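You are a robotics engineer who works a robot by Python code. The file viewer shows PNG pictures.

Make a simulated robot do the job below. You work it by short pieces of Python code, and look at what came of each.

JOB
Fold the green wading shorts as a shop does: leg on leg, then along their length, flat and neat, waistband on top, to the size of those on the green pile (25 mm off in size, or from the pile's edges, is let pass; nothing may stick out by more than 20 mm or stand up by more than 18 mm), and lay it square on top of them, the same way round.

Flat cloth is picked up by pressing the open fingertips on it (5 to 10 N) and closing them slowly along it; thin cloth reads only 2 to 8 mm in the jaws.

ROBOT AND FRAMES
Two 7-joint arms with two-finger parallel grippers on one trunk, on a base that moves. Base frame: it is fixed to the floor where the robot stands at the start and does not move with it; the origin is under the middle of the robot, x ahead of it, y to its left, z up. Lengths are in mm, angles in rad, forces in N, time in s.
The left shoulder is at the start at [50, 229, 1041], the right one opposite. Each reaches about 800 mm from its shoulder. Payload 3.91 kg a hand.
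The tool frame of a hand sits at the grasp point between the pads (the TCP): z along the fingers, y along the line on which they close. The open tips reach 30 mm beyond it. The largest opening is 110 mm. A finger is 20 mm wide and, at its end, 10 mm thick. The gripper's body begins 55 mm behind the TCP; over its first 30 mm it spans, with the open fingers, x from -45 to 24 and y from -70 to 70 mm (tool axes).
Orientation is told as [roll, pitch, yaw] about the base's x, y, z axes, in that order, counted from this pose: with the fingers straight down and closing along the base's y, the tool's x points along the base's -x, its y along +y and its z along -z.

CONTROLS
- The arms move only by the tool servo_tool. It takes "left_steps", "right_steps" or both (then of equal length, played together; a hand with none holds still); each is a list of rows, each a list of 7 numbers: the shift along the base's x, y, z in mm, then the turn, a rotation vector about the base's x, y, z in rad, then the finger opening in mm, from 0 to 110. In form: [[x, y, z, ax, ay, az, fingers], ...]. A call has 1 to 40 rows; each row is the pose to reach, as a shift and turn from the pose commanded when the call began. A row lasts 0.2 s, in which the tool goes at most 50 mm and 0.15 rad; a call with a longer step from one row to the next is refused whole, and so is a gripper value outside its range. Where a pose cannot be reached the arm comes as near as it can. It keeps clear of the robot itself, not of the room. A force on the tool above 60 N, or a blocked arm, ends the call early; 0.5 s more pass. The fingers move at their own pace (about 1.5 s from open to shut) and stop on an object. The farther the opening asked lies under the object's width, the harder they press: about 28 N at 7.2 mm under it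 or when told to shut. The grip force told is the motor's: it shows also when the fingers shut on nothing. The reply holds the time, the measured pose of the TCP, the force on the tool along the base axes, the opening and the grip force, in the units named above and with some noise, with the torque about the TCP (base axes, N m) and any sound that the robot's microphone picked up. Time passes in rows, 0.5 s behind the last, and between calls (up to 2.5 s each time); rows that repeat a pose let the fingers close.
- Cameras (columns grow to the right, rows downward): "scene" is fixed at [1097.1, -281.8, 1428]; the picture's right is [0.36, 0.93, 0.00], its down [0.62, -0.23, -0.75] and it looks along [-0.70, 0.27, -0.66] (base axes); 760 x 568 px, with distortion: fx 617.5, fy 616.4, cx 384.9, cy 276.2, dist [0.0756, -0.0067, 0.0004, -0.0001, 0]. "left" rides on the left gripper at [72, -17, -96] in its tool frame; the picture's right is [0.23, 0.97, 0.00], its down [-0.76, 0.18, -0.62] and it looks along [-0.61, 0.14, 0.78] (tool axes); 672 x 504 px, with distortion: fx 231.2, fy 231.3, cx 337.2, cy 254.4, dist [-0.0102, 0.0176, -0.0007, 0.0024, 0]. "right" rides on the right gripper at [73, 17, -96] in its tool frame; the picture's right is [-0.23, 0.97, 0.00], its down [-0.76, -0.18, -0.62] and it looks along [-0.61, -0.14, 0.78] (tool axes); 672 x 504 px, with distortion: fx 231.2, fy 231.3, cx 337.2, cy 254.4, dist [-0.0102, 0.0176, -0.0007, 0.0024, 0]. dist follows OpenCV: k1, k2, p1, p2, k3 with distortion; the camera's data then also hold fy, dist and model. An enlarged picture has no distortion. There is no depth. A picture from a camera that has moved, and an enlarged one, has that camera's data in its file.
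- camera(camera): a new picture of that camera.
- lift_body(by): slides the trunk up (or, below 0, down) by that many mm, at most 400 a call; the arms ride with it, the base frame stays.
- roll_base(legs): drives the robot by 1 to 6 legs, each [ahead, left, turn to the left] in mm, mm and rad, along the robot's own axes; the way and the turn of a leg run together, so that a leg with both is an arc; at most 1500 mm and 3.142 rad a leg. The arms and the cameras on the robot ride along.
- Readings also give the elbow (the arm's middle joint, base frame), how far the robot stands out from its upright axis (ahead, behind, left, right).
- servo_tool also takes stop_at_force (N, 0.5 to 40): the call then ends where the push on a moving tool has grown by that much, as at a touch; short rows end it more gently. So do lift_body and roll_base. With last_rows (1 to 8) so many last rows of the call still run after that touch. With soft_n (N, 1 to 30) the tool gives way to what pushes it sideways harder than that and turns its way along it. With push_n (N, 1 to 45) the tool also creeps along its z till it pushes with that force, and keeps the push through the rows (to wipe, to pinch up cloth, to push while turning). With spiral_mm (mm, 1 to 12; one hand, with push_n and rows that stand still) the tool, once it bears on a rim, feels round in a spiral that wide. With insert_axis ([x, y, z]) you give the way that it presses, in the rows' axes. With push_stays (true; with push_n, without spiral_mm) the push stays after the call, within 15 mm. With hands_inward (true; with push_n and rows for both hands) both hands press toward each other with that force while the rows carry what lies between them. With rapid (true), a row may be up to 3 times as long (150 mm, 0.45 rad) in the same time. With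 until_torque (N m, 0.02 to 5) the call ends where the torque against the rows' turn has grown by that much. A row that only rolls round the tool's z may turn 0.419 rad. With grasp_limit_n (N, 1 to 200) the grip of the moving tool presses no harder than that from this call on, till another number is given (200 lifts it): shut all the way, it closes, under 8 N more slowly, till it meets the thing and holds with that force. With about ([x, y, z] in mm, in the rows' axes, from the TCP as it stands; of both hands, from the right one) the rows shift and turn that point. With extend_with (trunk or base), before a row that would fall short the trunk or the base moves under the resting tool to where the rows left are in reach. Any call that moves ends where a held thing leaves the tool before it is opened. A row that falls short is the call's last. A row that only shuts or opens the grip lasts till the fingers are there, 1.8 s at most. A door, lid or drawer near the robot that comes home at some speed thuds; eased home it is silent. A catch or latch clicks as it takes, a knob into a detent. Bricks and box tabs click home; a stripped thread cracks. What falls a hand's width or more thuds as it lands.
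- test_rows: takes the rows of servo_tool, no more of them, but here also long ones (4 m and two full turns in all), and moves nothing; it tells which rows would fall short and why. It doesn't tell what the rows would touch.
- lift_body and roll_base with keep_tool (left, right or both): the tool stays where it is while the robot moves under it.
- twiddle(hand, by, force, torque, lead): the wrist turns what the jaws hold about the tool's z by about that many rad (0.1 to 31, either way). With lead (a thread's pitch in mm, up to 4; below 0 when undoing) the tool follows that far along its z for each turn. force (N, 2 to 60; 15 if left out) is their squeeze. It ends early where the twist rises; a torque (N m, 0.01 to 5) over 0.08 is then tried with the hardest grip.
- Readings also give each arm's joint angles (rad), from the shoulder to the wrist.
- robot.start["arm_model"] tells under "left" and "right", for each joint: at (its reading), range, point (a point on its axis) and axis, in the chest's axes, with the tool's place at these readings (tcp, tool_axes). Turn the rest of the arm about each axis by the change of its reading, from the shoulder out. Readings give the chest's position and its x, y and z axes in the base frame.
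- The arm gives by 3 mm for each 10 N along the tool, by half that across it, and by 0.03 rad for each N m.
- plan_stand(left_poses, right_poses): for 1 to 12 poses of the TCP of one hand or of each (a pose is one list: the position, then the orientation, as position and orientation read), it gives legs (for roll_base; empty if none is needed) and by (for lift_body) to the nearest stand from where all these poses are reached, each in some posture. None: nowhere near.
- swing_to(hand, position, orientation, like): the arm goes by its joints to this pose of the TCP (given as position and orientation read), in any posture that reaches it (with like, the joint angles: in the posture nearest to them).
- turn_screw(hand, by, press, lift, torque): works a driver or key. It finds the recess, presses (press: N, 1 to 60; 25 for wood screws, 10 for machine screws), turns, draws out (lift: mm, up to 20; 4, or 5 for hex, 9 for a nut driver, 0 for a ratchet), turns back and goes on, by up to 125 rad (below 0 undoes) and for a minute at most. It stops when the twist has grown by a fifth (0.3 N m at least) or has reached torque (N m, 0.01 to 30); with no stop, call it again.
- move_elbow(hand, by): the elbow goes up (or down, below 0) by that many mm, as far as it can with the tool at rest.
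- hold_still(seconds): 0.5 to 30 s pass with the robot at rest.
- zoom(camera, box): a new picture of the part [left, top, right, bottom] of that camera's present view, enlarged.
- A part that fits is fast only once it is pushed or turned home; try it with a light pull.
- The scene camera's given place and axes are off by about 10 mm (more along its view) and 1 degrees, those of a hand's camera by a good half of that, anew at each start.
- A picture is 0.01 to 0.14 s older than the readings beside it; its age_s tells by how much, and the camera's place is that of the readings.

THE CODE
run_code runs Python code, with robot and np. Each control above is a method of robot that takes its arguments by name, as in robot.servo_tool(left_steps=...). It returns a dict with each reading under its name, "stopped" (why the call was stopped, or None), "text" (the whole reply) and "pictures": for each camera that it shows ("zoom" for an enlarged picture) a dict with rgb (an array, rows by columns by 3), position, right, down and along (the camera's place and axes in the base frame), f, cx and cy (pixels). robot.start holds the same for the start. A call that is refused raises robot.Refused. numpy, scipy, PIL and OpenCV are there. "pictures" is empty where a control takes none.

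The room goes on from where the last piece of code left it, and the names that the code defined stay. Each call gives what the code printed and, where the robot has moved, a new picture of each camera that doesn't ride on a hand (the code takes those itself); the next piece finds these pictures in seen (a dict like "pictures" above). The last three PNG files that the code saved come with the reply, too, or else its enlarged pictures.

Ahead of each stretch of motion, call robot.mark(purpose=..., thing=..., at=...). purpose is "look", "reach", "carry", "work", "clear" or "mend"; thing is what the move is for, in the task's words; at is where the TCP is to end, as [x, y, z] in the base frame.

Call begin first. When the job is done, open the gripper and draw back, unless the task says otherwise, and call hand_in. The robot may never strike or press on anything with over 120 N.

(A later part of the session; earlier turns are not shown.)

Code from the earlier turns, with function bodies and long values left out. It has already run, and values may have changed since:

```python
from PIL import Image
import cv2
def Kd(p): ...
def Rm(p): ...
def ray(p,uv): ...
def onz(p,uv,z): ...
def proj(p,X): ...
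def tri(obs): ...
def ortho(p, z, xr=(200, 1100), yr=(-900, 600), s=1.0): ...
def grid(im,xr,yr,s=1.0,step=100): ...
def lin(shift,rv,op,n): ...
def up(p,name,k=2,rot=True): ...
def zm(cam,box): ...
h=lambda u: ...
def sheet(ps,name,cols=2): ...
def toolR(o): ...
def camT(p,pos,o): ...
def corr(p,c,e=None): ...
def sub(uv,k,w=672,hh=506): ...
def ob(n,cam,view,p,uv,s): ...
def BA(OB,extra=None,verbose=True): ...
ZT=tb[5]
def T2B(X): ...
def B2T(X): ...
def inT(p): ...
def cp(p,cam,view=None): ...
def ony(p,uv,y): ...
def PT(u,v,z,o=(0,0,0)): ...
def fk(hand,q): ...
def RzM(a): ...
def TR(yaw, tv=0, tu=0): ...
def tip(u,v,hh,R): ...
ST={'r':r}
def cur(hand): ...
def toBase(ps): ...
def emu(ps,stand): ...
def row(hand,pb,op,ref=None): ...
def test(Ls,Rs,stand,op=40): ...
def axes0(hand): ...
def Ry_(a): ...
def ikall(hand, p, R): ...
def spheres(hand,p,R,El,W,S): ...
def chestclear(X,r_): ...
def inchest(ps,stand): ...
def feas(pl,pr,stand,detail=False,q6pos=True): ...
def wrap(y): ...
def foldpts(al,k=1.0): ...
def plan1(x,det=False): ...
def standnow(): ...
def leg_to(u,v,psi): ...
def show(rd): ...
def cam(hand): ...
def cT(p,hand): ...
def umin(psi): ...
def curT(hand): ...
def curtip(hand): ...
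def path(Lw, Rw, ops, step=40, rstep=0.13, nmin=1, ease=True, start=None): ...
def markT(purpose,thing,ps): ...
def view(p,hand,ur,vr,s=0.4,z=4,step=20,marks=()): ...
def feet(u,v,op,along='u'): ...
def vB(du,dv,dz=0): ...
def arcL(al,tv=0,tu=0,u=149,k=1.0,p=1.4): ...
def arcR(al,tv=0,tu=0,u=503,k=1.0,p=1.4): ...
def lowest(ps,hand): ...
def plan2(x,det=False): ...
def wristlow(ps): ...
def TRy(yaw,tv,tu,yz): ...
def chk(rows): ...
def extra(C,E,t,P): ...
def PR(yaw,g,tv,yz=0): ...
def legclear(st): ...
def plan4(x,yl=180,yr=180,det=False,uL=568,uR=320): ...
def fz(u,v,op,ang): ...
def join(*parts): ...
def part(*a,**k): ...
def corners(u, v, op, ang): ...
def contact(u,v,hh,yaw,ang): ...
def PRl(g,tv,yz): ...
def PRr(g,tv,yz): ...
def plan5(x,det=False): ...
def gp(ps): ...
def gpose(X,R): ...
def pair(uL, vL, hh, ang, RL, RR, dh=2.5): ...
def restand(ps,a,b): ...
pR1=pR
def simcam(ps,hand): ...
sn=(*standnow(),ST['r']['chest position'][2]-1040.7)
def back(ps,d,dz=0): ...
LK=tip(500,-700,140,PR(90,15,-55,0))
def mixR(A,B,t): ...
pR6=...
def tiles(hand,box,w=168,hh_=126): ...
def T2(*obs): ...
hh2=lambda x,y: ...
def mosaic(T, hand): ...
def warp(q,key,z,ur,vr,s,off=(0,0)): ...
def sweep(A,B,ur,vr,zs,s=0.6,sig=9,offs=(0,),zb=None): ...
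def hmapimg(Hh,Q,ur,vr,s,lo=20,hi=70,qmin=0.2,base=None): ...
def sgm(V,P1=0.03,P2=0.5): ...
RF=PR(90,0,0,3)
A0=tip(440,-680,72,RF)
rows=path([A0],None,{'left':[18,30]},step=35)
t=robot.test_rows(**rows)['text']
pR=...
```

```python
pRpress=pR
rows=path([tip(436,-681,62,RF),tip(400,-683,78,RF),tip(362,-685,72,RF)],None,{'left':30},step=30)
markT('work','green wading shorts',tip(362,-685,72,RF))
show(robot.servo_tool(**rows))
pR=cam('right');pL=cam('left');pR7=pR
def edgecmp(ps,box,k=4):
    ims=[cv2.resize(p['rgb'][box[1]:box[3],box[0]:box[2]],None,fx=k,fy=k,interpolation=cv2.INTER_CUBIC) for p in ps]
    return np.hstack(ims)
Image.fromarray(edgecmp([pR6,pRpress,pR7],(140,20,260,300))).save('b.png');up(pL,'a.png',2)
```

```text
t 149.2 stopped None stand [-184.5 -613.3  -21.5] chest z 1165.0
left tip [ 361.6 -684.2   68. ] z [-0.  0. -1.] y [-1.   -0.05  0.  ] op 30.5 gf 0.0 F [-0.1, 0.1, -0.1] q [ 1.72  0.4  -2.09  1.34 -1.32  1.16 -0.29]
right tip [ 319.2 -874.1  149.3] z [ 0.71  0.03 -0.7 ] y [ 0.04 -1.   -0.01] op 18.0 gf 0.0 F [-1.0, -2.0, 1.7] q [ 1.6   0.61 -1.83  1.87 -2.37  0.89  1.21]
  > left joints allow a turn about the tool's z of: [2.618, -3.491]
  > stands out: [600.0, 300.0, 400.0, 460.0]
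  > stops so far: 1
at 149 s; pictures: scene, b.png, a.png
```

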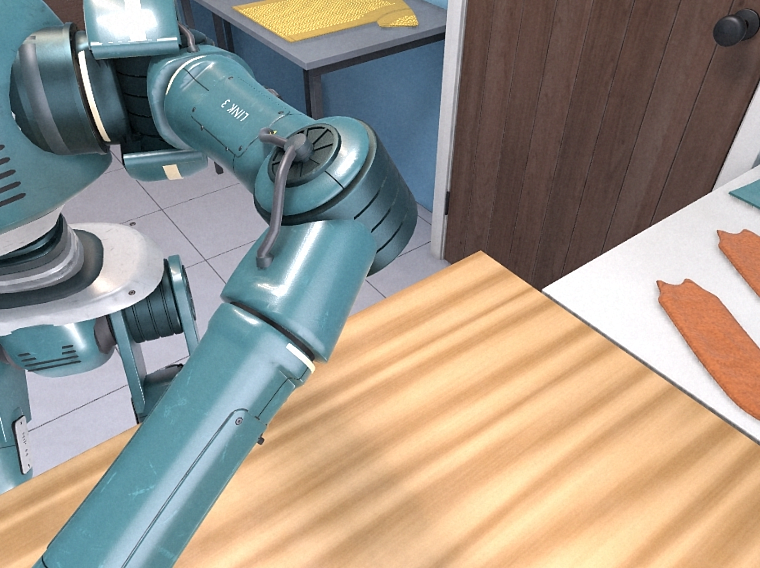

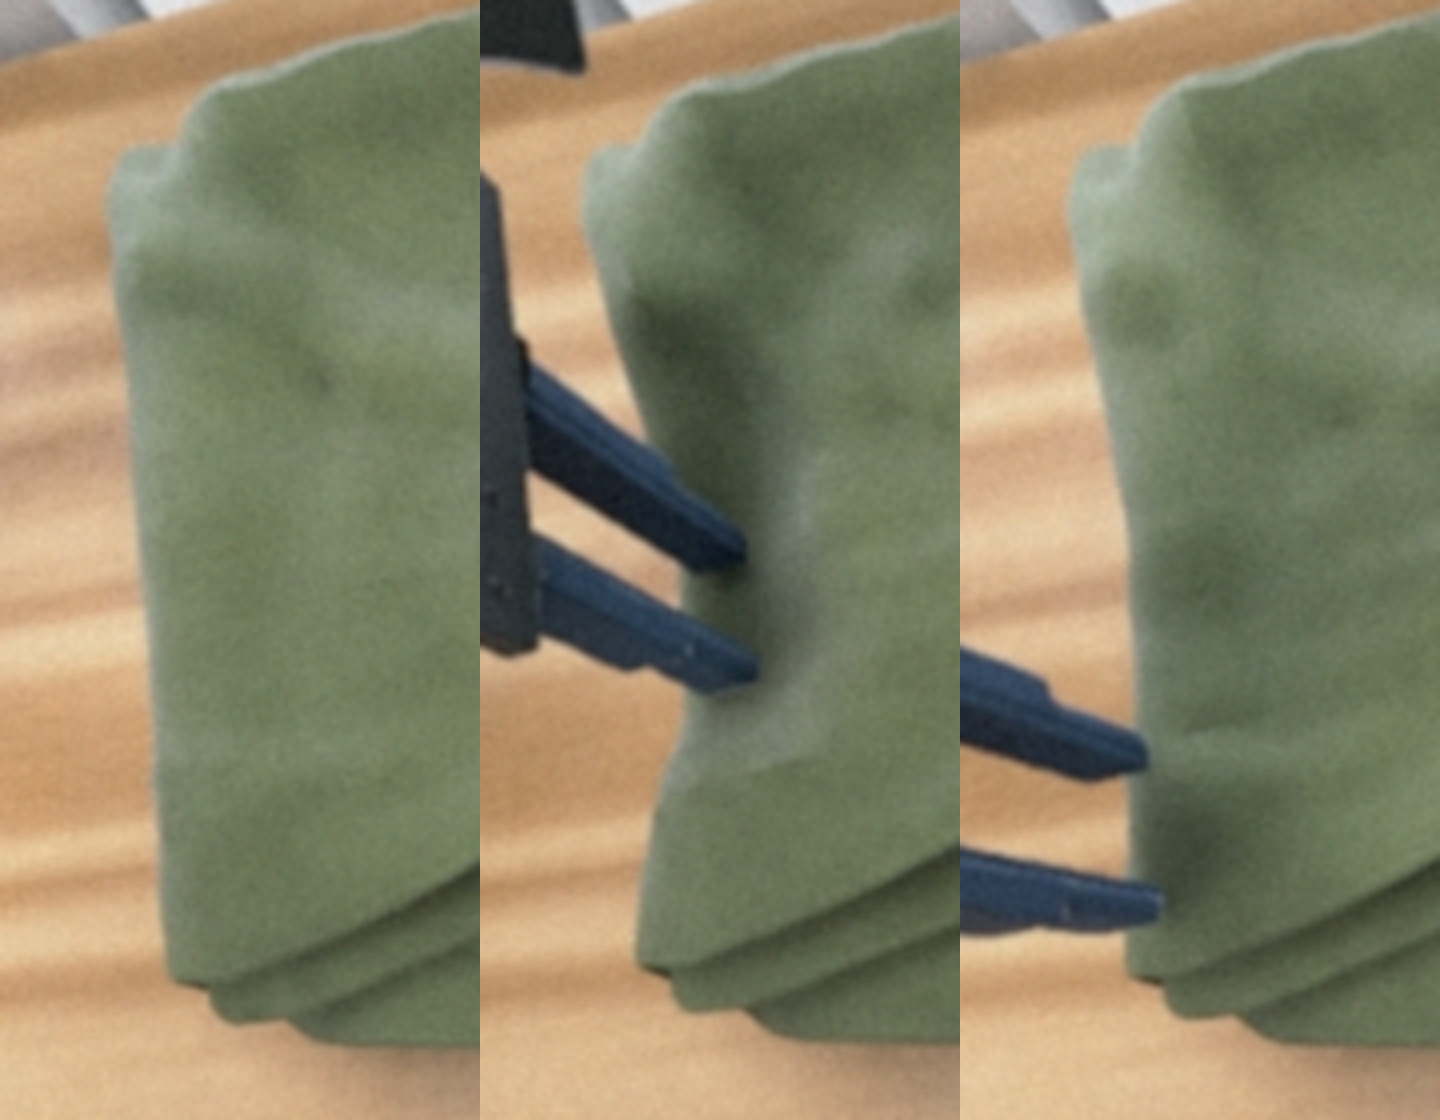

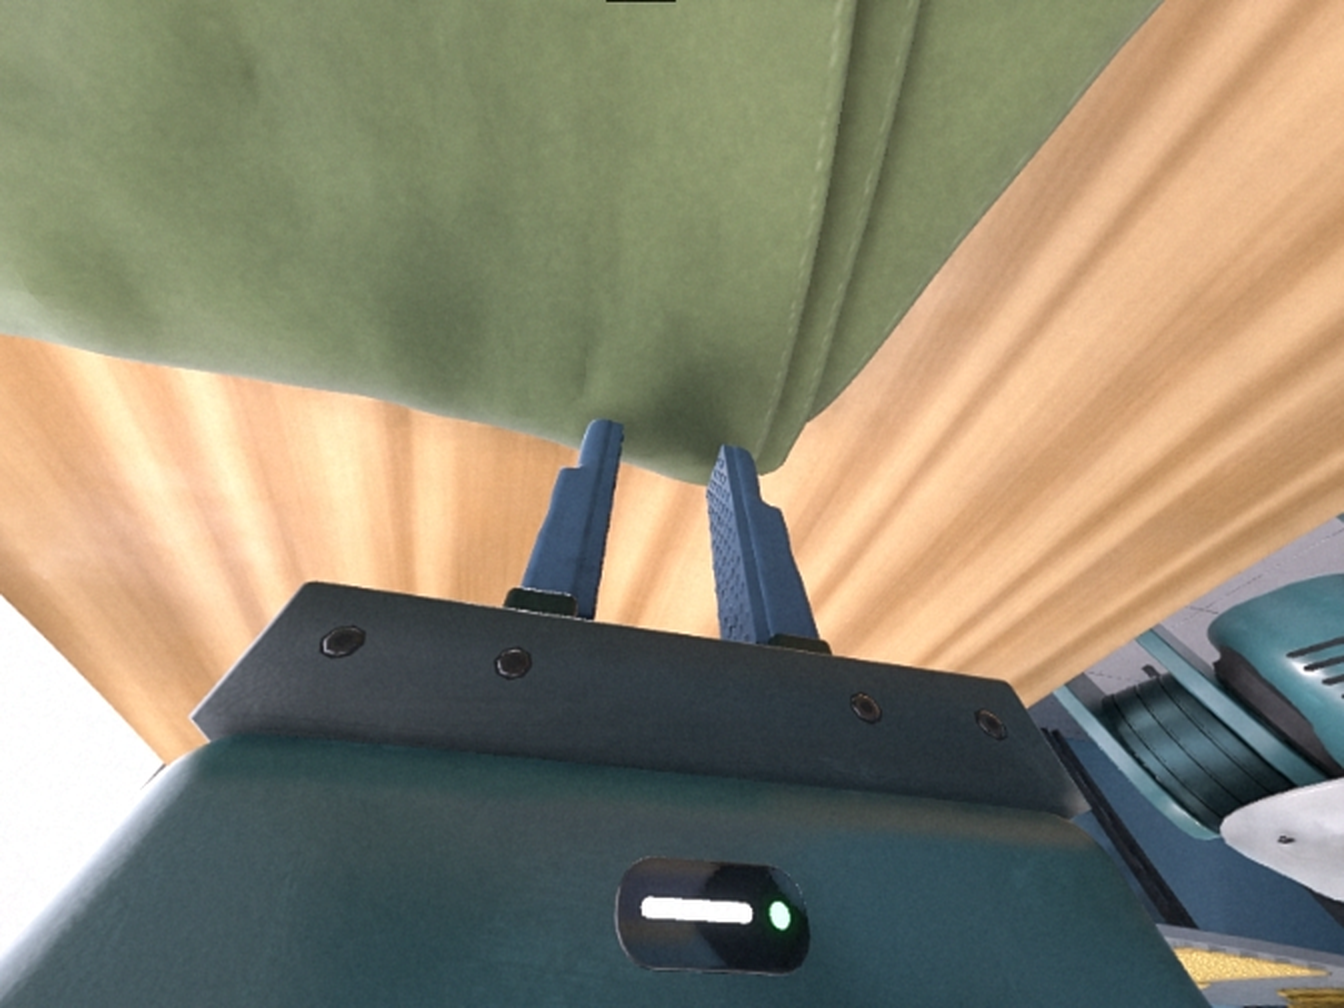

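```python
def feas1(hand,ps):
    s=(*standnow(),ST['r']['chest position'][2]-1040.7)
    return feas(ps,curT('right'),s,True) if hand=='left' else feas(curT('left'),ps,s,True)
for u in (500,515,530):
    print(u,[(tv,g,feas1('left',tip(u,-680,30,PR(90,g,tv,3)))[0]) for tv in(-25,-35,-45) for g in (0,8)])
markT('work','green wading shorts',tip(362,-685,30,RF))
r=robot.servo_tool(left_steps=[[0,0,z,0,0,0,30] for z in (-12,-26,-36,-42,-44)+(-44,)*7])
show(r)
pRp2=cam('right')
```

```text
500 [(-25, 0, 18), (-25, 8, 45), (-35, 0, 23), (-35, 8, 51), (-45, 0, 24), (-45, 8, 51)]
515 [(-25, 0, 4), (-25, 8, 31), (-35, 0, 9), (-35, 8, 37), (-45, 0, 10), (-45, 8, 37)]
530 [(-25, 0, np.float64(-19.83736590670685)), (-25, 8, 17), (-35, 0, np.float64(-14.743841759951238)), (-35, 8, 23), (-45, 0, np.float64(-14.488363372433014)), (-45, 8, 23)]
t 151.7 stopped None stand [-184.5 -613.3  -21.5] chest z 1164.9
left tip [ 361.8 -686.2   28.5] z [ 0. -0. -1.] y [-1.   -0.05 -0.  ] op 30.2 gf 0.1 F [-0.6, 0.0, 8.3] q [ 1.64  0.37 -2.1   1.29 -1.35  1.1  -0.29]
right tip [ 318.7 -874.2  149.6] z [ 0.72  0.03 -0.7 ] y [ 0.04 -1.   -0.01] op 18.0 gf 0.0 F [-0.9, -2.0, 1.5] q [ 1.6   0.61 -1.83  1.87 -2.37  0.89  1.21]
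  > left joints allow a turn about the tool's z of: [2.618, -3.316]
  > stands out: [600.0, 300.0, 400.0, 460.0]
  > stops so far: 1
at 152 s; pictures: scene
```

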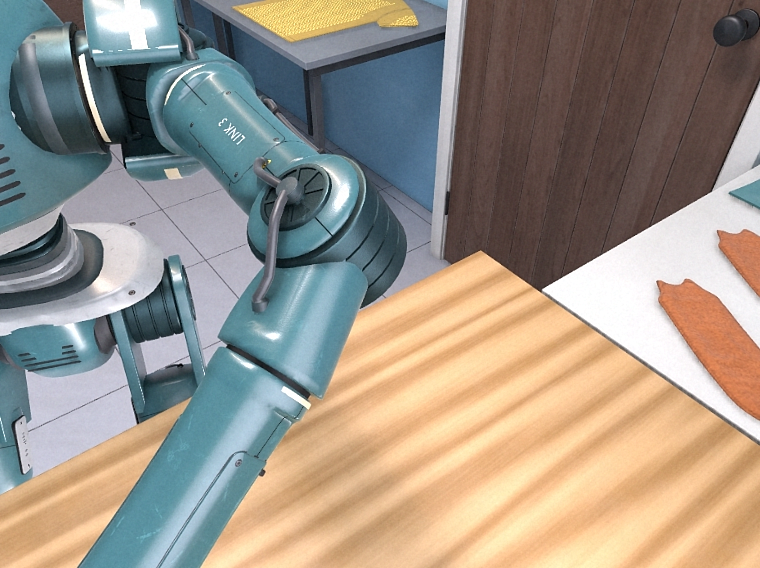

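```python
RF2=PR(90,6,-24,3)
s0=curT('left');s0=(s0[0]+[0,0,-4.5],s0[1])
Wl=[tip(366,-685,62,RF),tip(440,-683,86,mixR(RF,RF2,0.55)),tip(518,-683,78,RF2),tip(520,-683,60,RF2)]
rows=path(Wl,None,{'left':[30,30,28,26,26]},step=35,start={'left':s0})
print(feas1('left',tip(520,-683,31,RF2)))
t=robot.test_rows(**rows)['text'];print(t)
last=rows['left_steps'][-1]
rows['left_steps']=rows['left_steps']+[[last[0],last[1],last[2]-d,*last[3:]] for d in (12,22,28,30)+(30,)*5]
if t.startswith('every'):
    markT('work','green wading shorts',tip(520,-683,34,RF2))
    show(robot.servo_tool(**rows))
    pRp3=cam('right');pL=cam('left')
    Image.fromarray(edgecmp([pR6,pRp2,pRp3],(140,20,260,300))).save('b.png');up(pL,'a.png',2)
```

```text
(19, {'L': 19, 'R': 98, 'gap': 173, 'DL': 591, 'DR': 391, 'qL': array([ 1.24, -0.24,  1.27,  0.64,  2.36,  1.33, -1.58]), 'qR': array([ 1.7 ,  0.6 , -1.95,  1.89, -2.37,  0.83,  1.29])})
every row is in reach
t 155.0 stopped None stand [-184.5 -613.3  -21.5] chest z 1164.9
left tip [ 520.1 -681.2   32.2] z [ 0.12 -0.4  -0.91] y [-0.99 -0.09 -0.09] op 24.5 gf 0.1 F [-0.3, 0.0, 4.1] q [ 1.39  0.35 -1.77  0.6  -1.13  0.96 -1.02]
right tip [ 318.8 -874.3  149.4] z [ 0.72  0.03 -0.7 ] y [ 0.04 -1.   -0.01] op 18.0 gf 0.1 F [-1.1, -2.0, 1.6] q [ 1.6   0.61 -1.83  1.87 -2.37  0.89  1.21]
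  > left joints allow a turn about the tool's z of: [1.92, -4.189]
  > stands out: [720.0, 300.0, 380.0, 460.0]
  > stops so far: 1
at 155 s; pictures: scene, b.png, a.png
```

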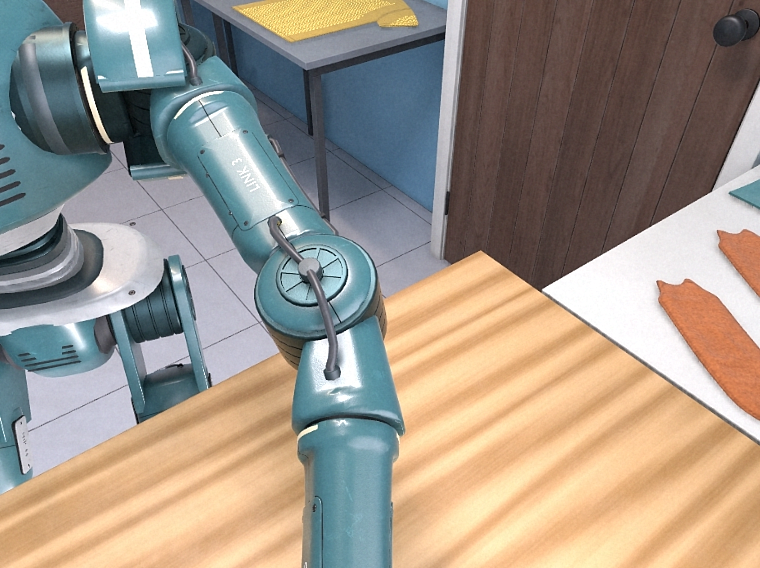

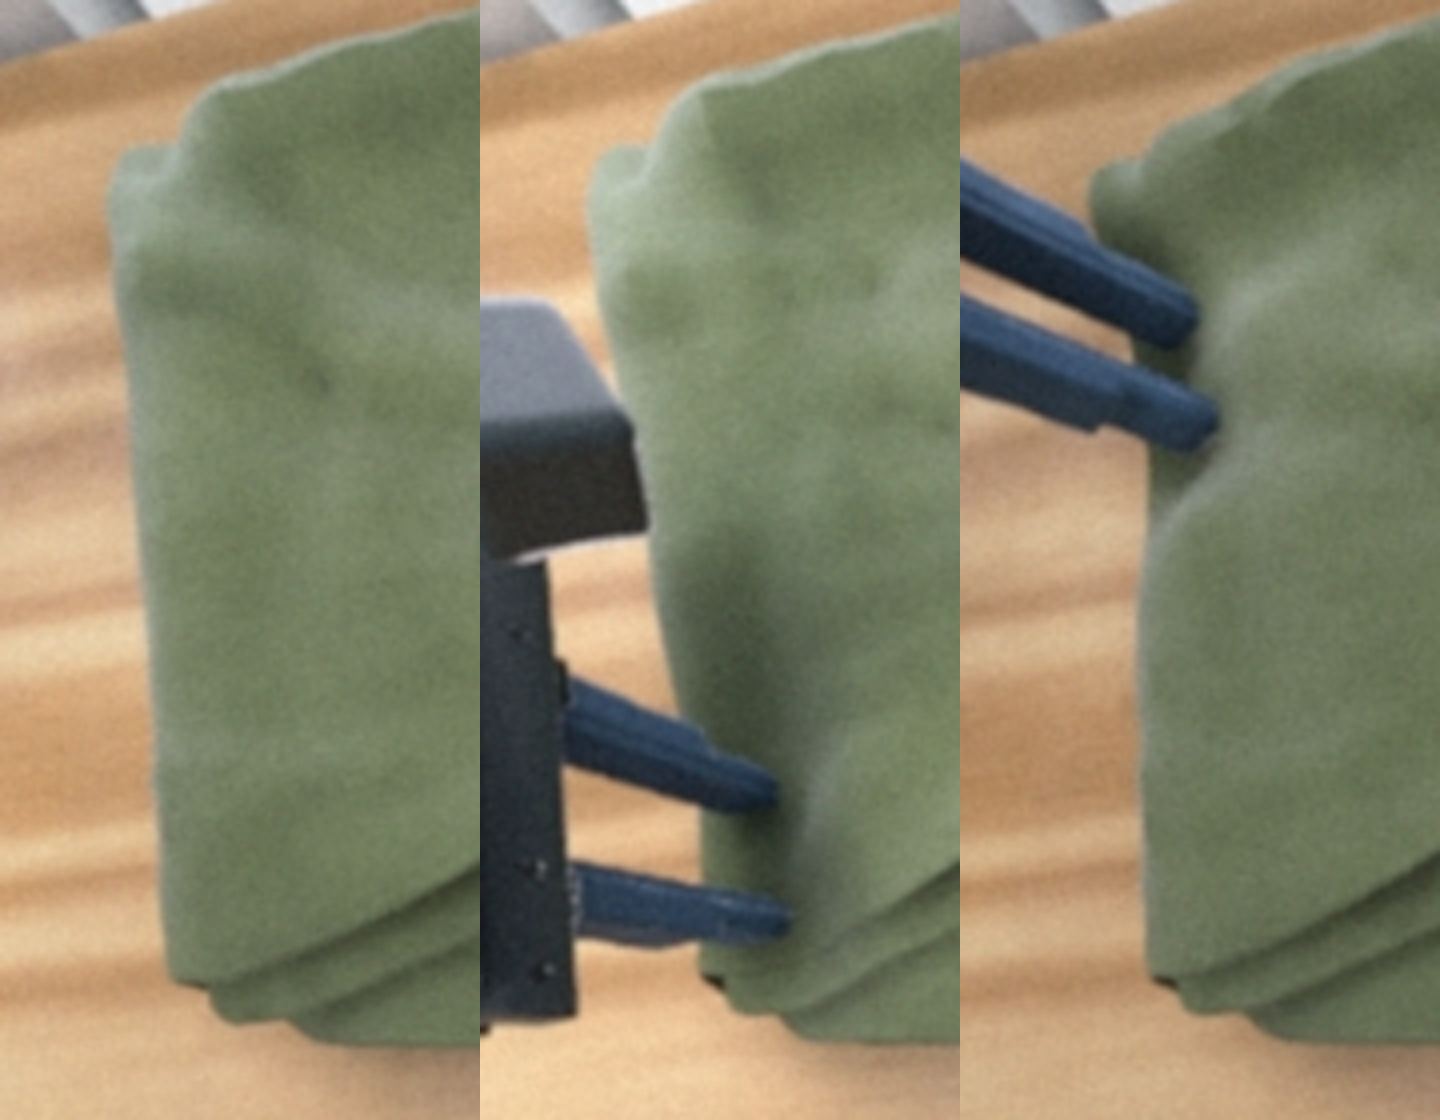

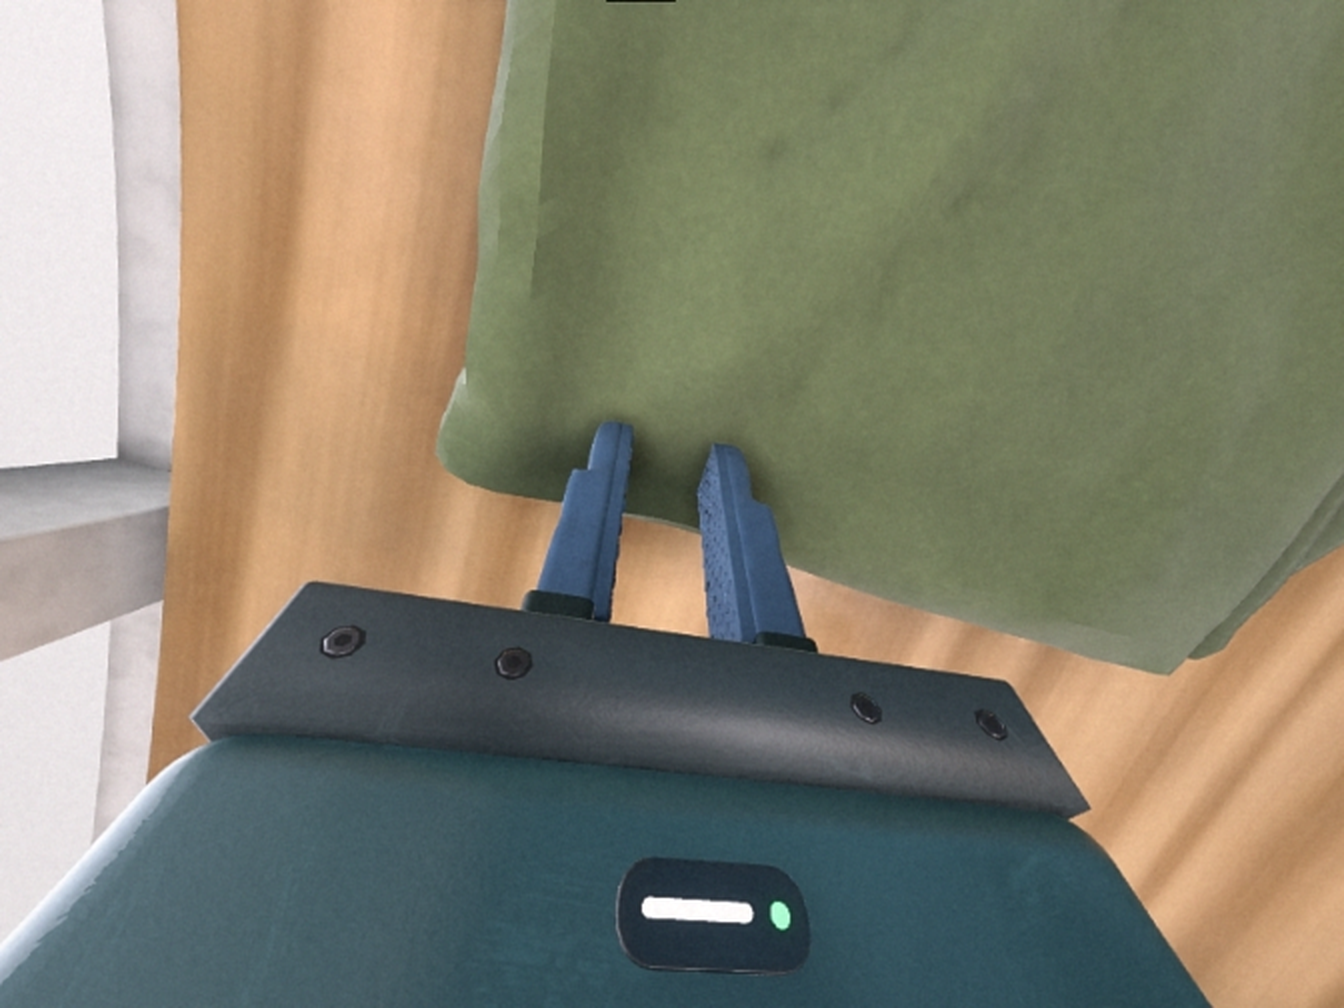

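```python
RW=PRr(33,0,2.5)
H0=tip(466,-920,58,RW)
s0=curT('left');s0=(s0[0]+[0,0,-2],s0[1])
Lw=[tip(518,-681,70,RF2),tip(508,-690,110,mixR(RF2,LK[1],0.55)),LK]
Rw_=[tip(360,-888,132,mixR(curT('right')[1],RW,0.3)),tip(440,-913,90,mixR(curT('right')[1],RW,0.85)),H0]
rows=path(Lw,Rw_,{'left':[26,26,26,26],'right':[18]*4},step=32,start={'left':s0})
ok=chk(rows);print(feas(LK,tip(466,-920,33,RW),sn,True))
if ok:
    markT('reach','green wading shorts',tip(466,-920,35,RW))
    show(robot.servo_tool(**rows))
    pL=cam('left');pR=cam('right');pL8=pL;pR8=pR;zA8=zm('left',[300,60,480,195])
    up(pL,'a.png',2);up(pR,'b.png',2)
```

```text
8 dist [291. 270. 254. 241. 235. 233. 235. 237.] 303.0
feas [22, 28, 40, 52, 63, 47, 29, 22]
low 90 75
every row is in reach
(15, {'L': 89, 'R': 15, 'gap': 158, 'DL': 521, 'DR': 595, 'qL': array([ 1.02,  0.69, -0.97,  1.23, -1.48,  0.79, -0.88]), 'qR': array([ 1.26,  0.07, -1.45,  0.6 , -1.92,  0.8 ,  0.17])})
t 157.8 stopped None stand [-184.5 -613.3  -21.5] chest z 1166.4
left tip [ 500.2 -699.9  139.9] z [ 0.26 -0.79 -0.56] y [-0.97 -0.21 -0.15] op 24.5 gf 0.1 F [-0.1, 0.6, 0.2] q [ 1.36  0.76 -1.57  1.22 -0.99  0.55 -1.03]
right tip [ 466.5 -920.7   58.1] z [ 0.55  0.03 -0.84] y [ 0.05 -1.   -0.  ] op 18.0 gf 0.0 F [-1.2, -1.3, 1.7] q [ 1.4   0.09 -1.74  0.65 -1.66  0.75  0.22]
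  > left joints allow a turn about the tool's z of: [2.094, -5.061]
  > right joints allow a turn about the tool's z of: [2.793, -3.142]
  > stands out: [730.0, 300.0, 490.0, 300.0]
  > stops so far: 1
at 158 s; pictures: scene, a.png, b.png
```

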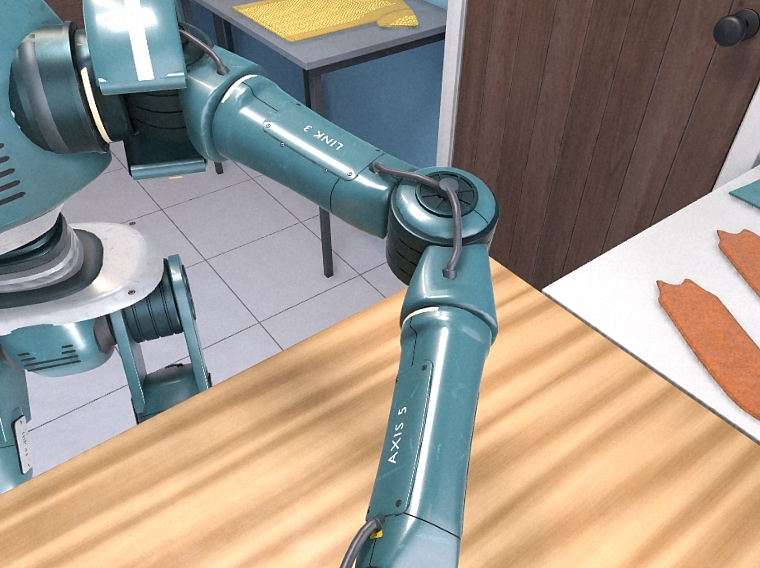

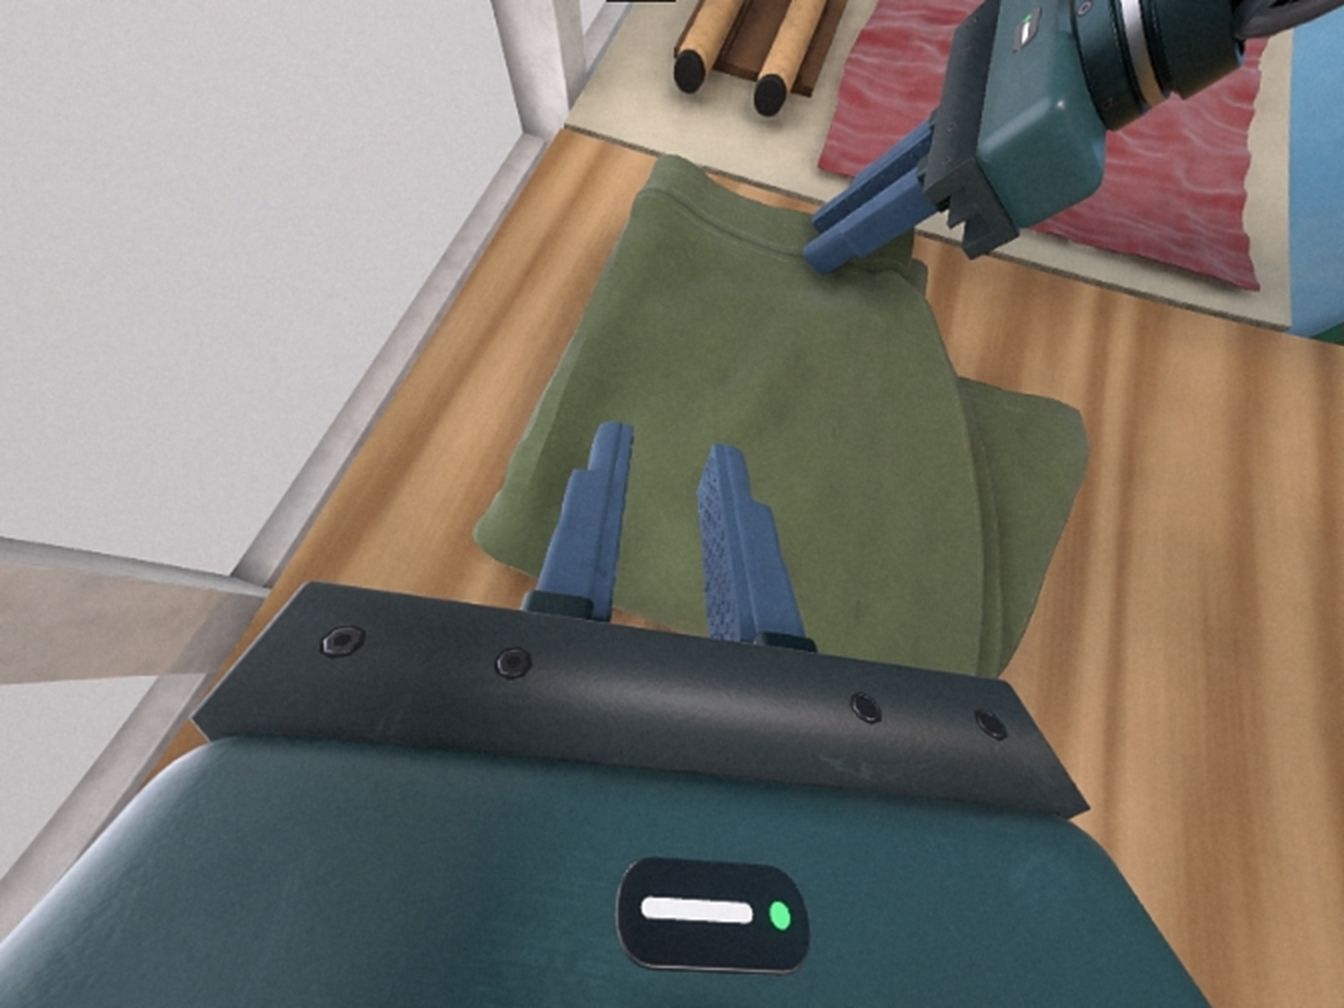

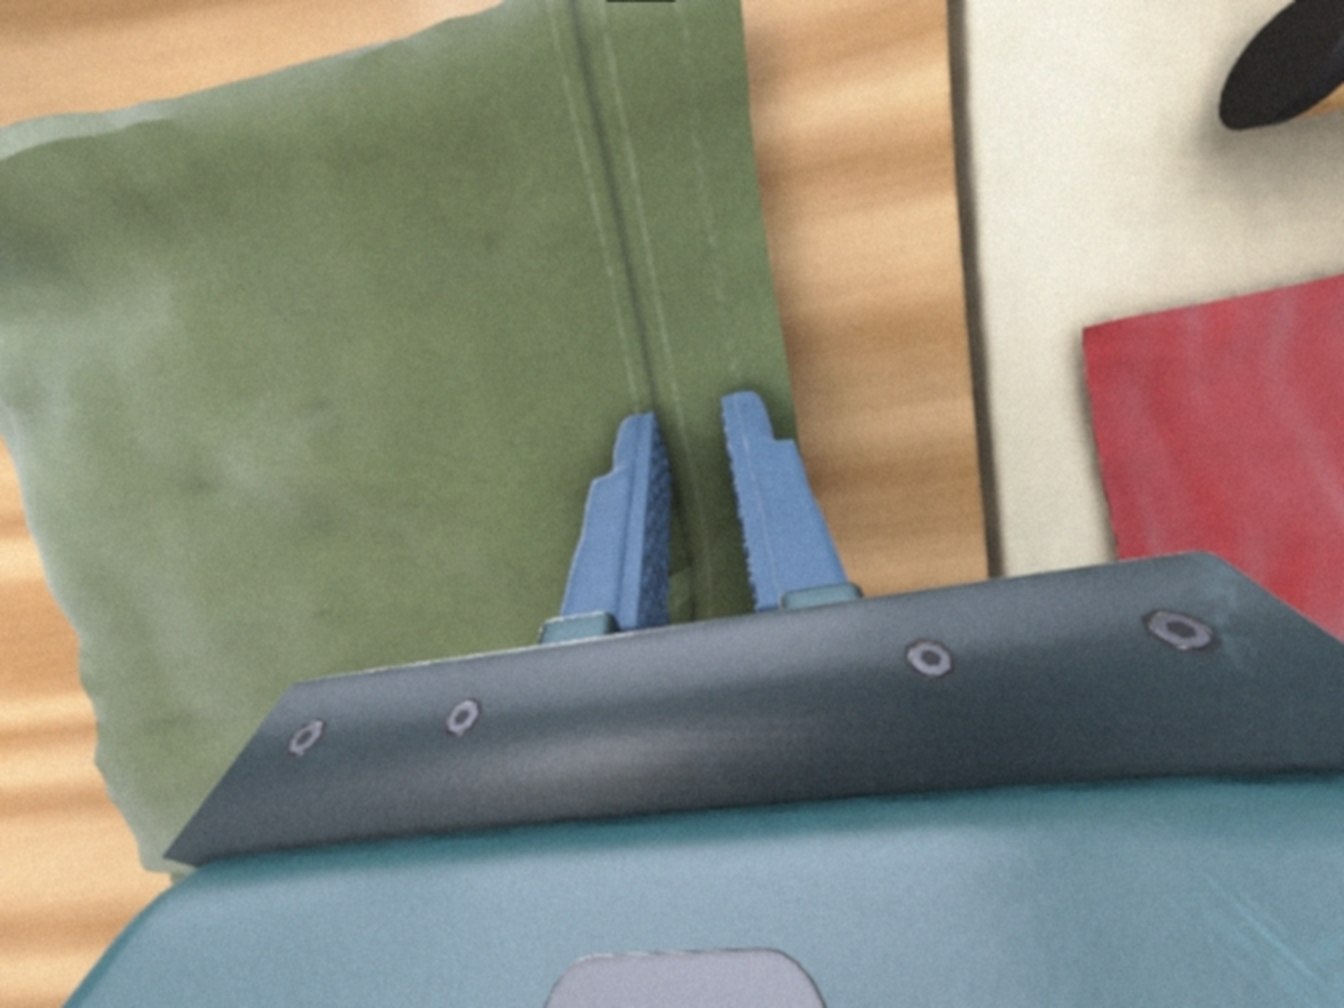

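```python
markT('work','green wading shorts',tip(454,-920.5,34,RW))
r=robot.servo_tool(right_steps=[[0,0,-4*i,0,0,0,18] for i in range(1,9)],stop_at_force=4)
show(r);zA9=zm('left',[300,60,480,195])
print(curtip('right'))
```

```text
t 159.4 stopped stopped in row 6 (right hand): the force on the tool changed by as much as was asked; the commanded pose now lies on the row's line, as far along as the tool got stand [-184.5 -613.3  -21.5] chest z 1166.3
left tip [ 500.  -700.   139.8] z [ 0.26 -0.79 -0.56] y [-0.97 -0.21 -0.15] op 24.5 gf 0.0 F [-0.1, 0.6, 0.2] q [ 1.36  0.76 -1.57  1.22 -0.99  0.55 -1.03]
right tip [ 466.8 -921.1   44.8] z [ 0.55  0.02 -0.84] y [ 0.04 -1.    0.  ] op 18.0 gf 0.1 F [-0.9, -1.1, 2.5] q [ 1.37  0.06 -1.73  0.6  -1.65  0.73  0.19]
  > right joints allow a turn about the tool's z of: [2.793, -3.142]
  > stands out: [740.0, 300.0, 490.0, 300.0]
  > stops so far: 1
  > stopped in row 6 (right hand): the force on the tool changed by as much as was asked; the commanded pose now lies on the row's line, as far along as the tool got
[ 466.7765 -921.0753   44.7646]
at 159 s; pictures: scene, 375_zoom.png
```

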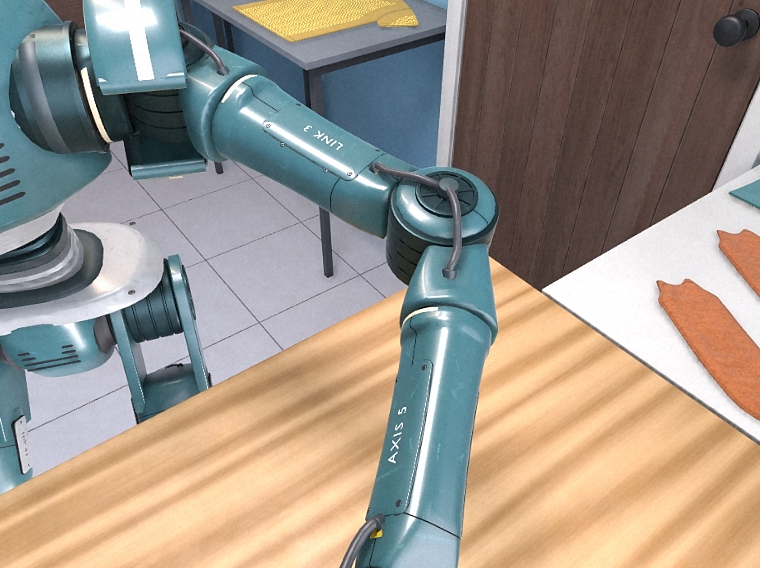

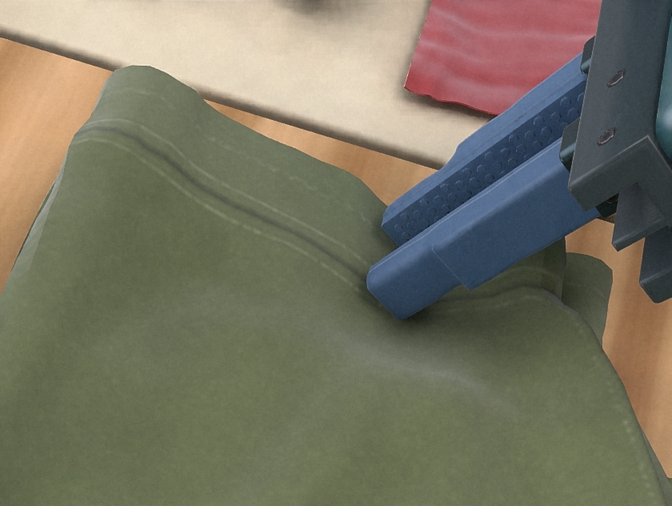

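```python
rows=[[*vB(0,0,-2),0,0,0,18]]+[[*vB(-d,-d*0.04,-2),0,0,0,18] for d in (2,5,8,11,14)]
show(robot.servo_tool(right_steps=rows))
zA10=zm('left',[300,60,480,195]);pL=cam('left');pR=cam('right')
sheet([zA8,zA9,zA10],'a.png');up(pR,'b.png',2)
```

```text
t 160.9 stopped None stand [-184.5 -613.3  -21.5] chest z 1166.4
left tip [ 500.1 -699.9  139.9] z [ 0.26 -0.79 -0.56] y [-0.97 -0.21 -0.15] op 24.5 gf 0.0 F [-0.2, 0.5, 0.2] q [ 1.36  0.76 -1.57  1.22 -0.98  0.55 -1.03]
right tip [ 452.7 -921.3   42.5] z [ 0.55  0.02 -0.84] y [ 0.04 -1.    0.  ] op 18.0 gf 0.5 F [0.3, -0.7, 2.9] q [ 1.39  0.14 -1.78  0.76 -1.71  0.72  0.31]
  > right joints allow a turn about the tool's z of: [2.793, -3.316]
  > stands out: [720.0, 300.0, 490.0, 320.0]
  > stops so far: 1
at 161 s; pictures: scene, a.png, b.png
```

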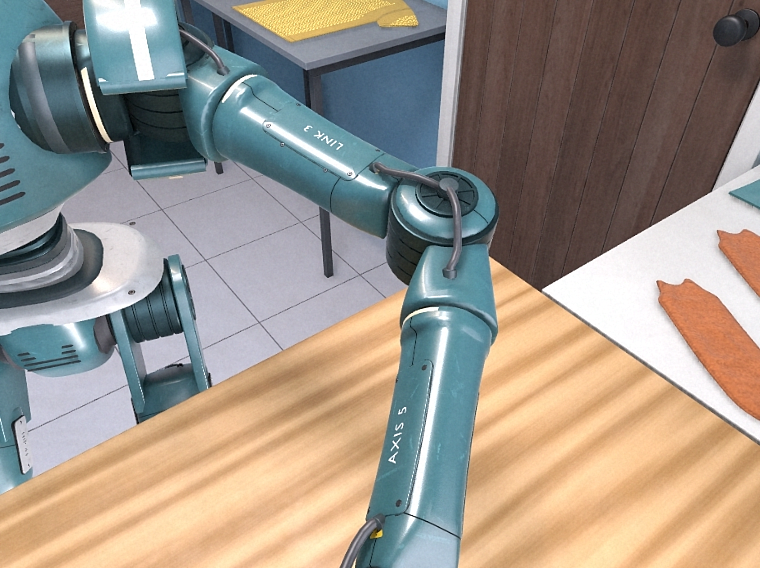

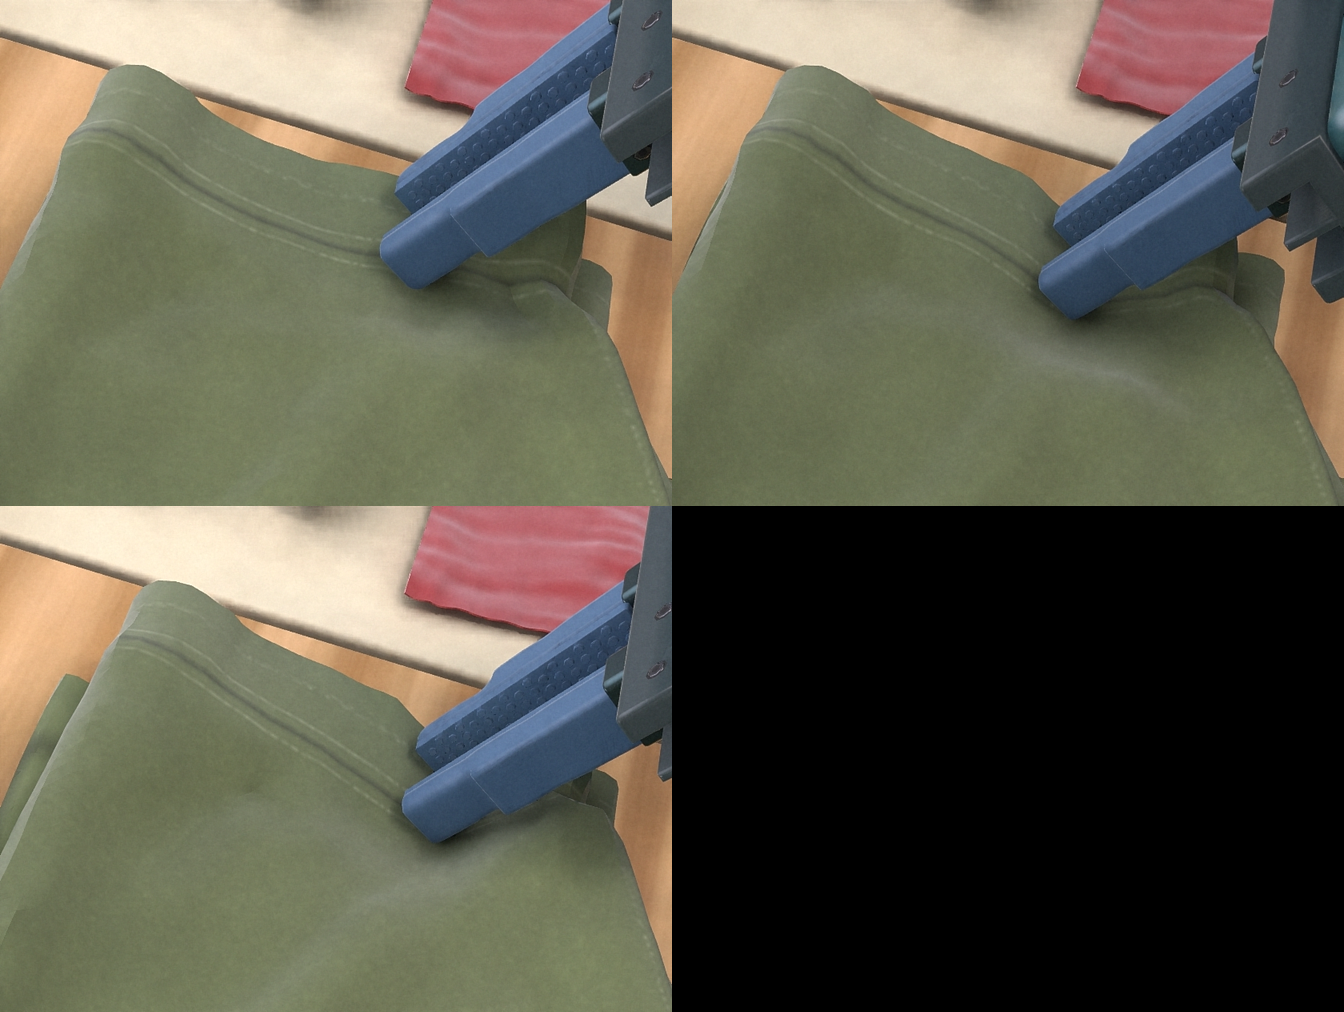

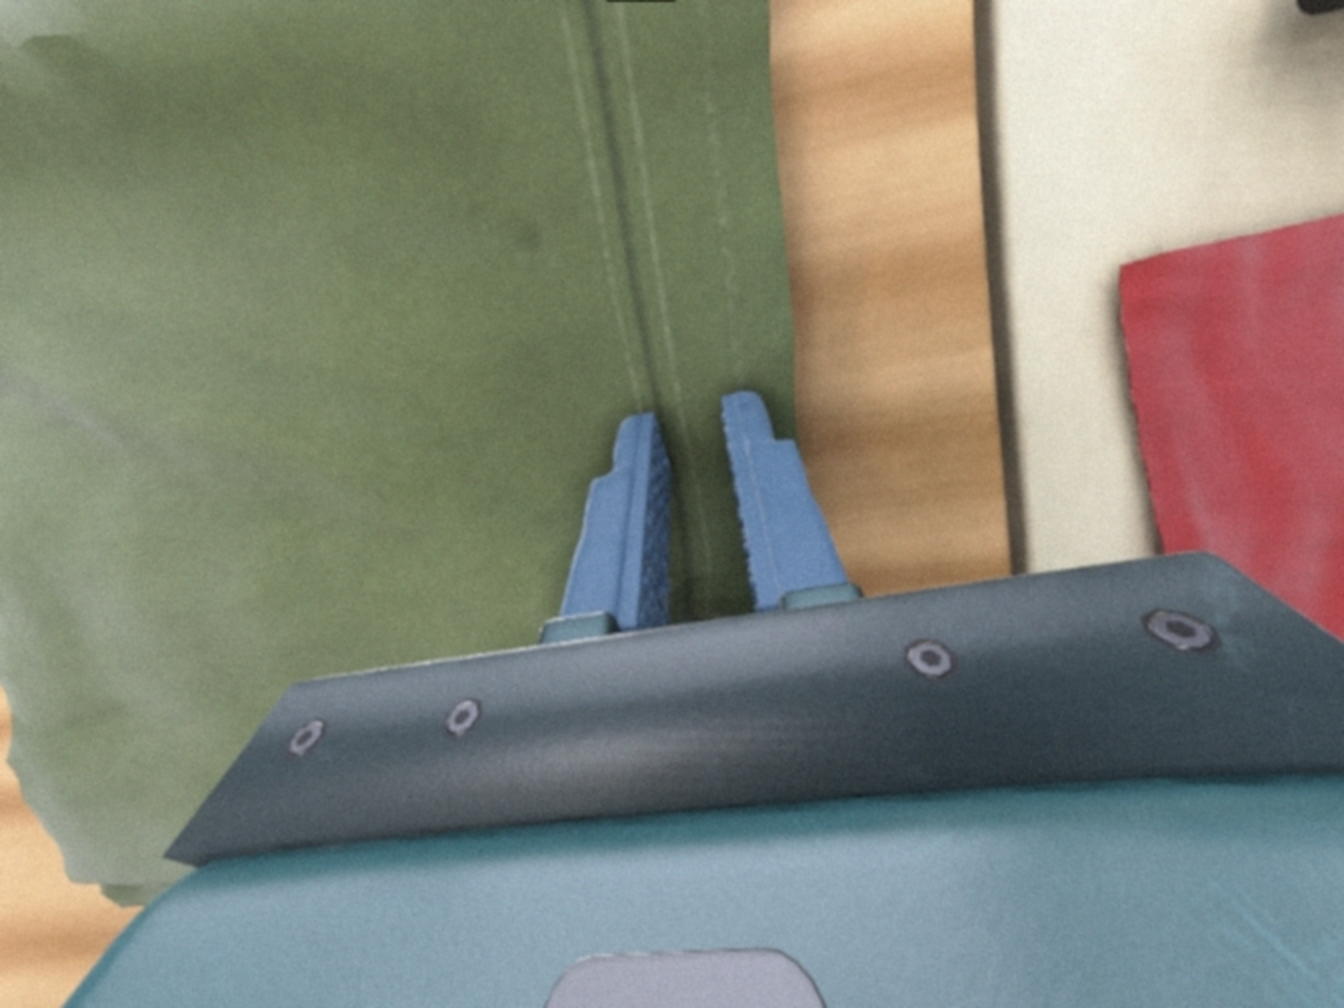

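```python
rows=[[*vB(-d,-d*0.04,0),0,0,0,18] for d in (3,6)]+[[*vB(-7,0,6),0,0,0,18],[*vB(-12,3,24),0,0,0,18],[*vB(-28,14,48),0,0,0,18],[*vB(-42,26,62),0,0,0,18],[*vB(-46,30,65),0,0,0,18]]
markT('work','green wading shorts',tip(407,-891,107,RW))
show(robot.servo_tool(right_steps=rows))
zA11=zm('left',[300,60,480,195]);pL=cam('left');pR=cam('right');pL11=pL;pR11=pR
up(zA11,'a.png',2);up(pR,'b.png',2)
Image.fromarray(np.hstack([view(pR,'right',(240,640),(-1020,-620),0.5,z=42),view(pL,'left',(240,640),(-1020,-620),0.5,z=42)])).save('c.png')
```

```text
t 162.9 stopped None stand [-184.5 -613.3  -21.5] chest z 1166.4
left tip [ 500.1 -700.   139.8] z [ 0.26 -0.79 -0.56] y [-0.97 -0.21 -0.15] op 24.5 gf 0.1 F [-0.2, 0.6, 0.2] q [ 1.36  0.76 -1.57  1.22 -0.99  0.55 -1.03]
right tip [ 406.3 -891.   107.3] z [ 0.55  0.02 -0.84] y [ 0.05 -1.    0.  ] op 18.0 gf 0.1 F [-1.0, -1.3, 1.6] q [ 1.55  0.32 -1.82  1.24 -1.86  0.84  0.67]
  > right joints allow a turn about the tool's z of: [2.443, -3.665]
  > stands out: [690.0, 300.0, 490.0, 380.0]
  > stops so far: 1
at 163 s; pictures: scene, a.png, b.png, c.png
```

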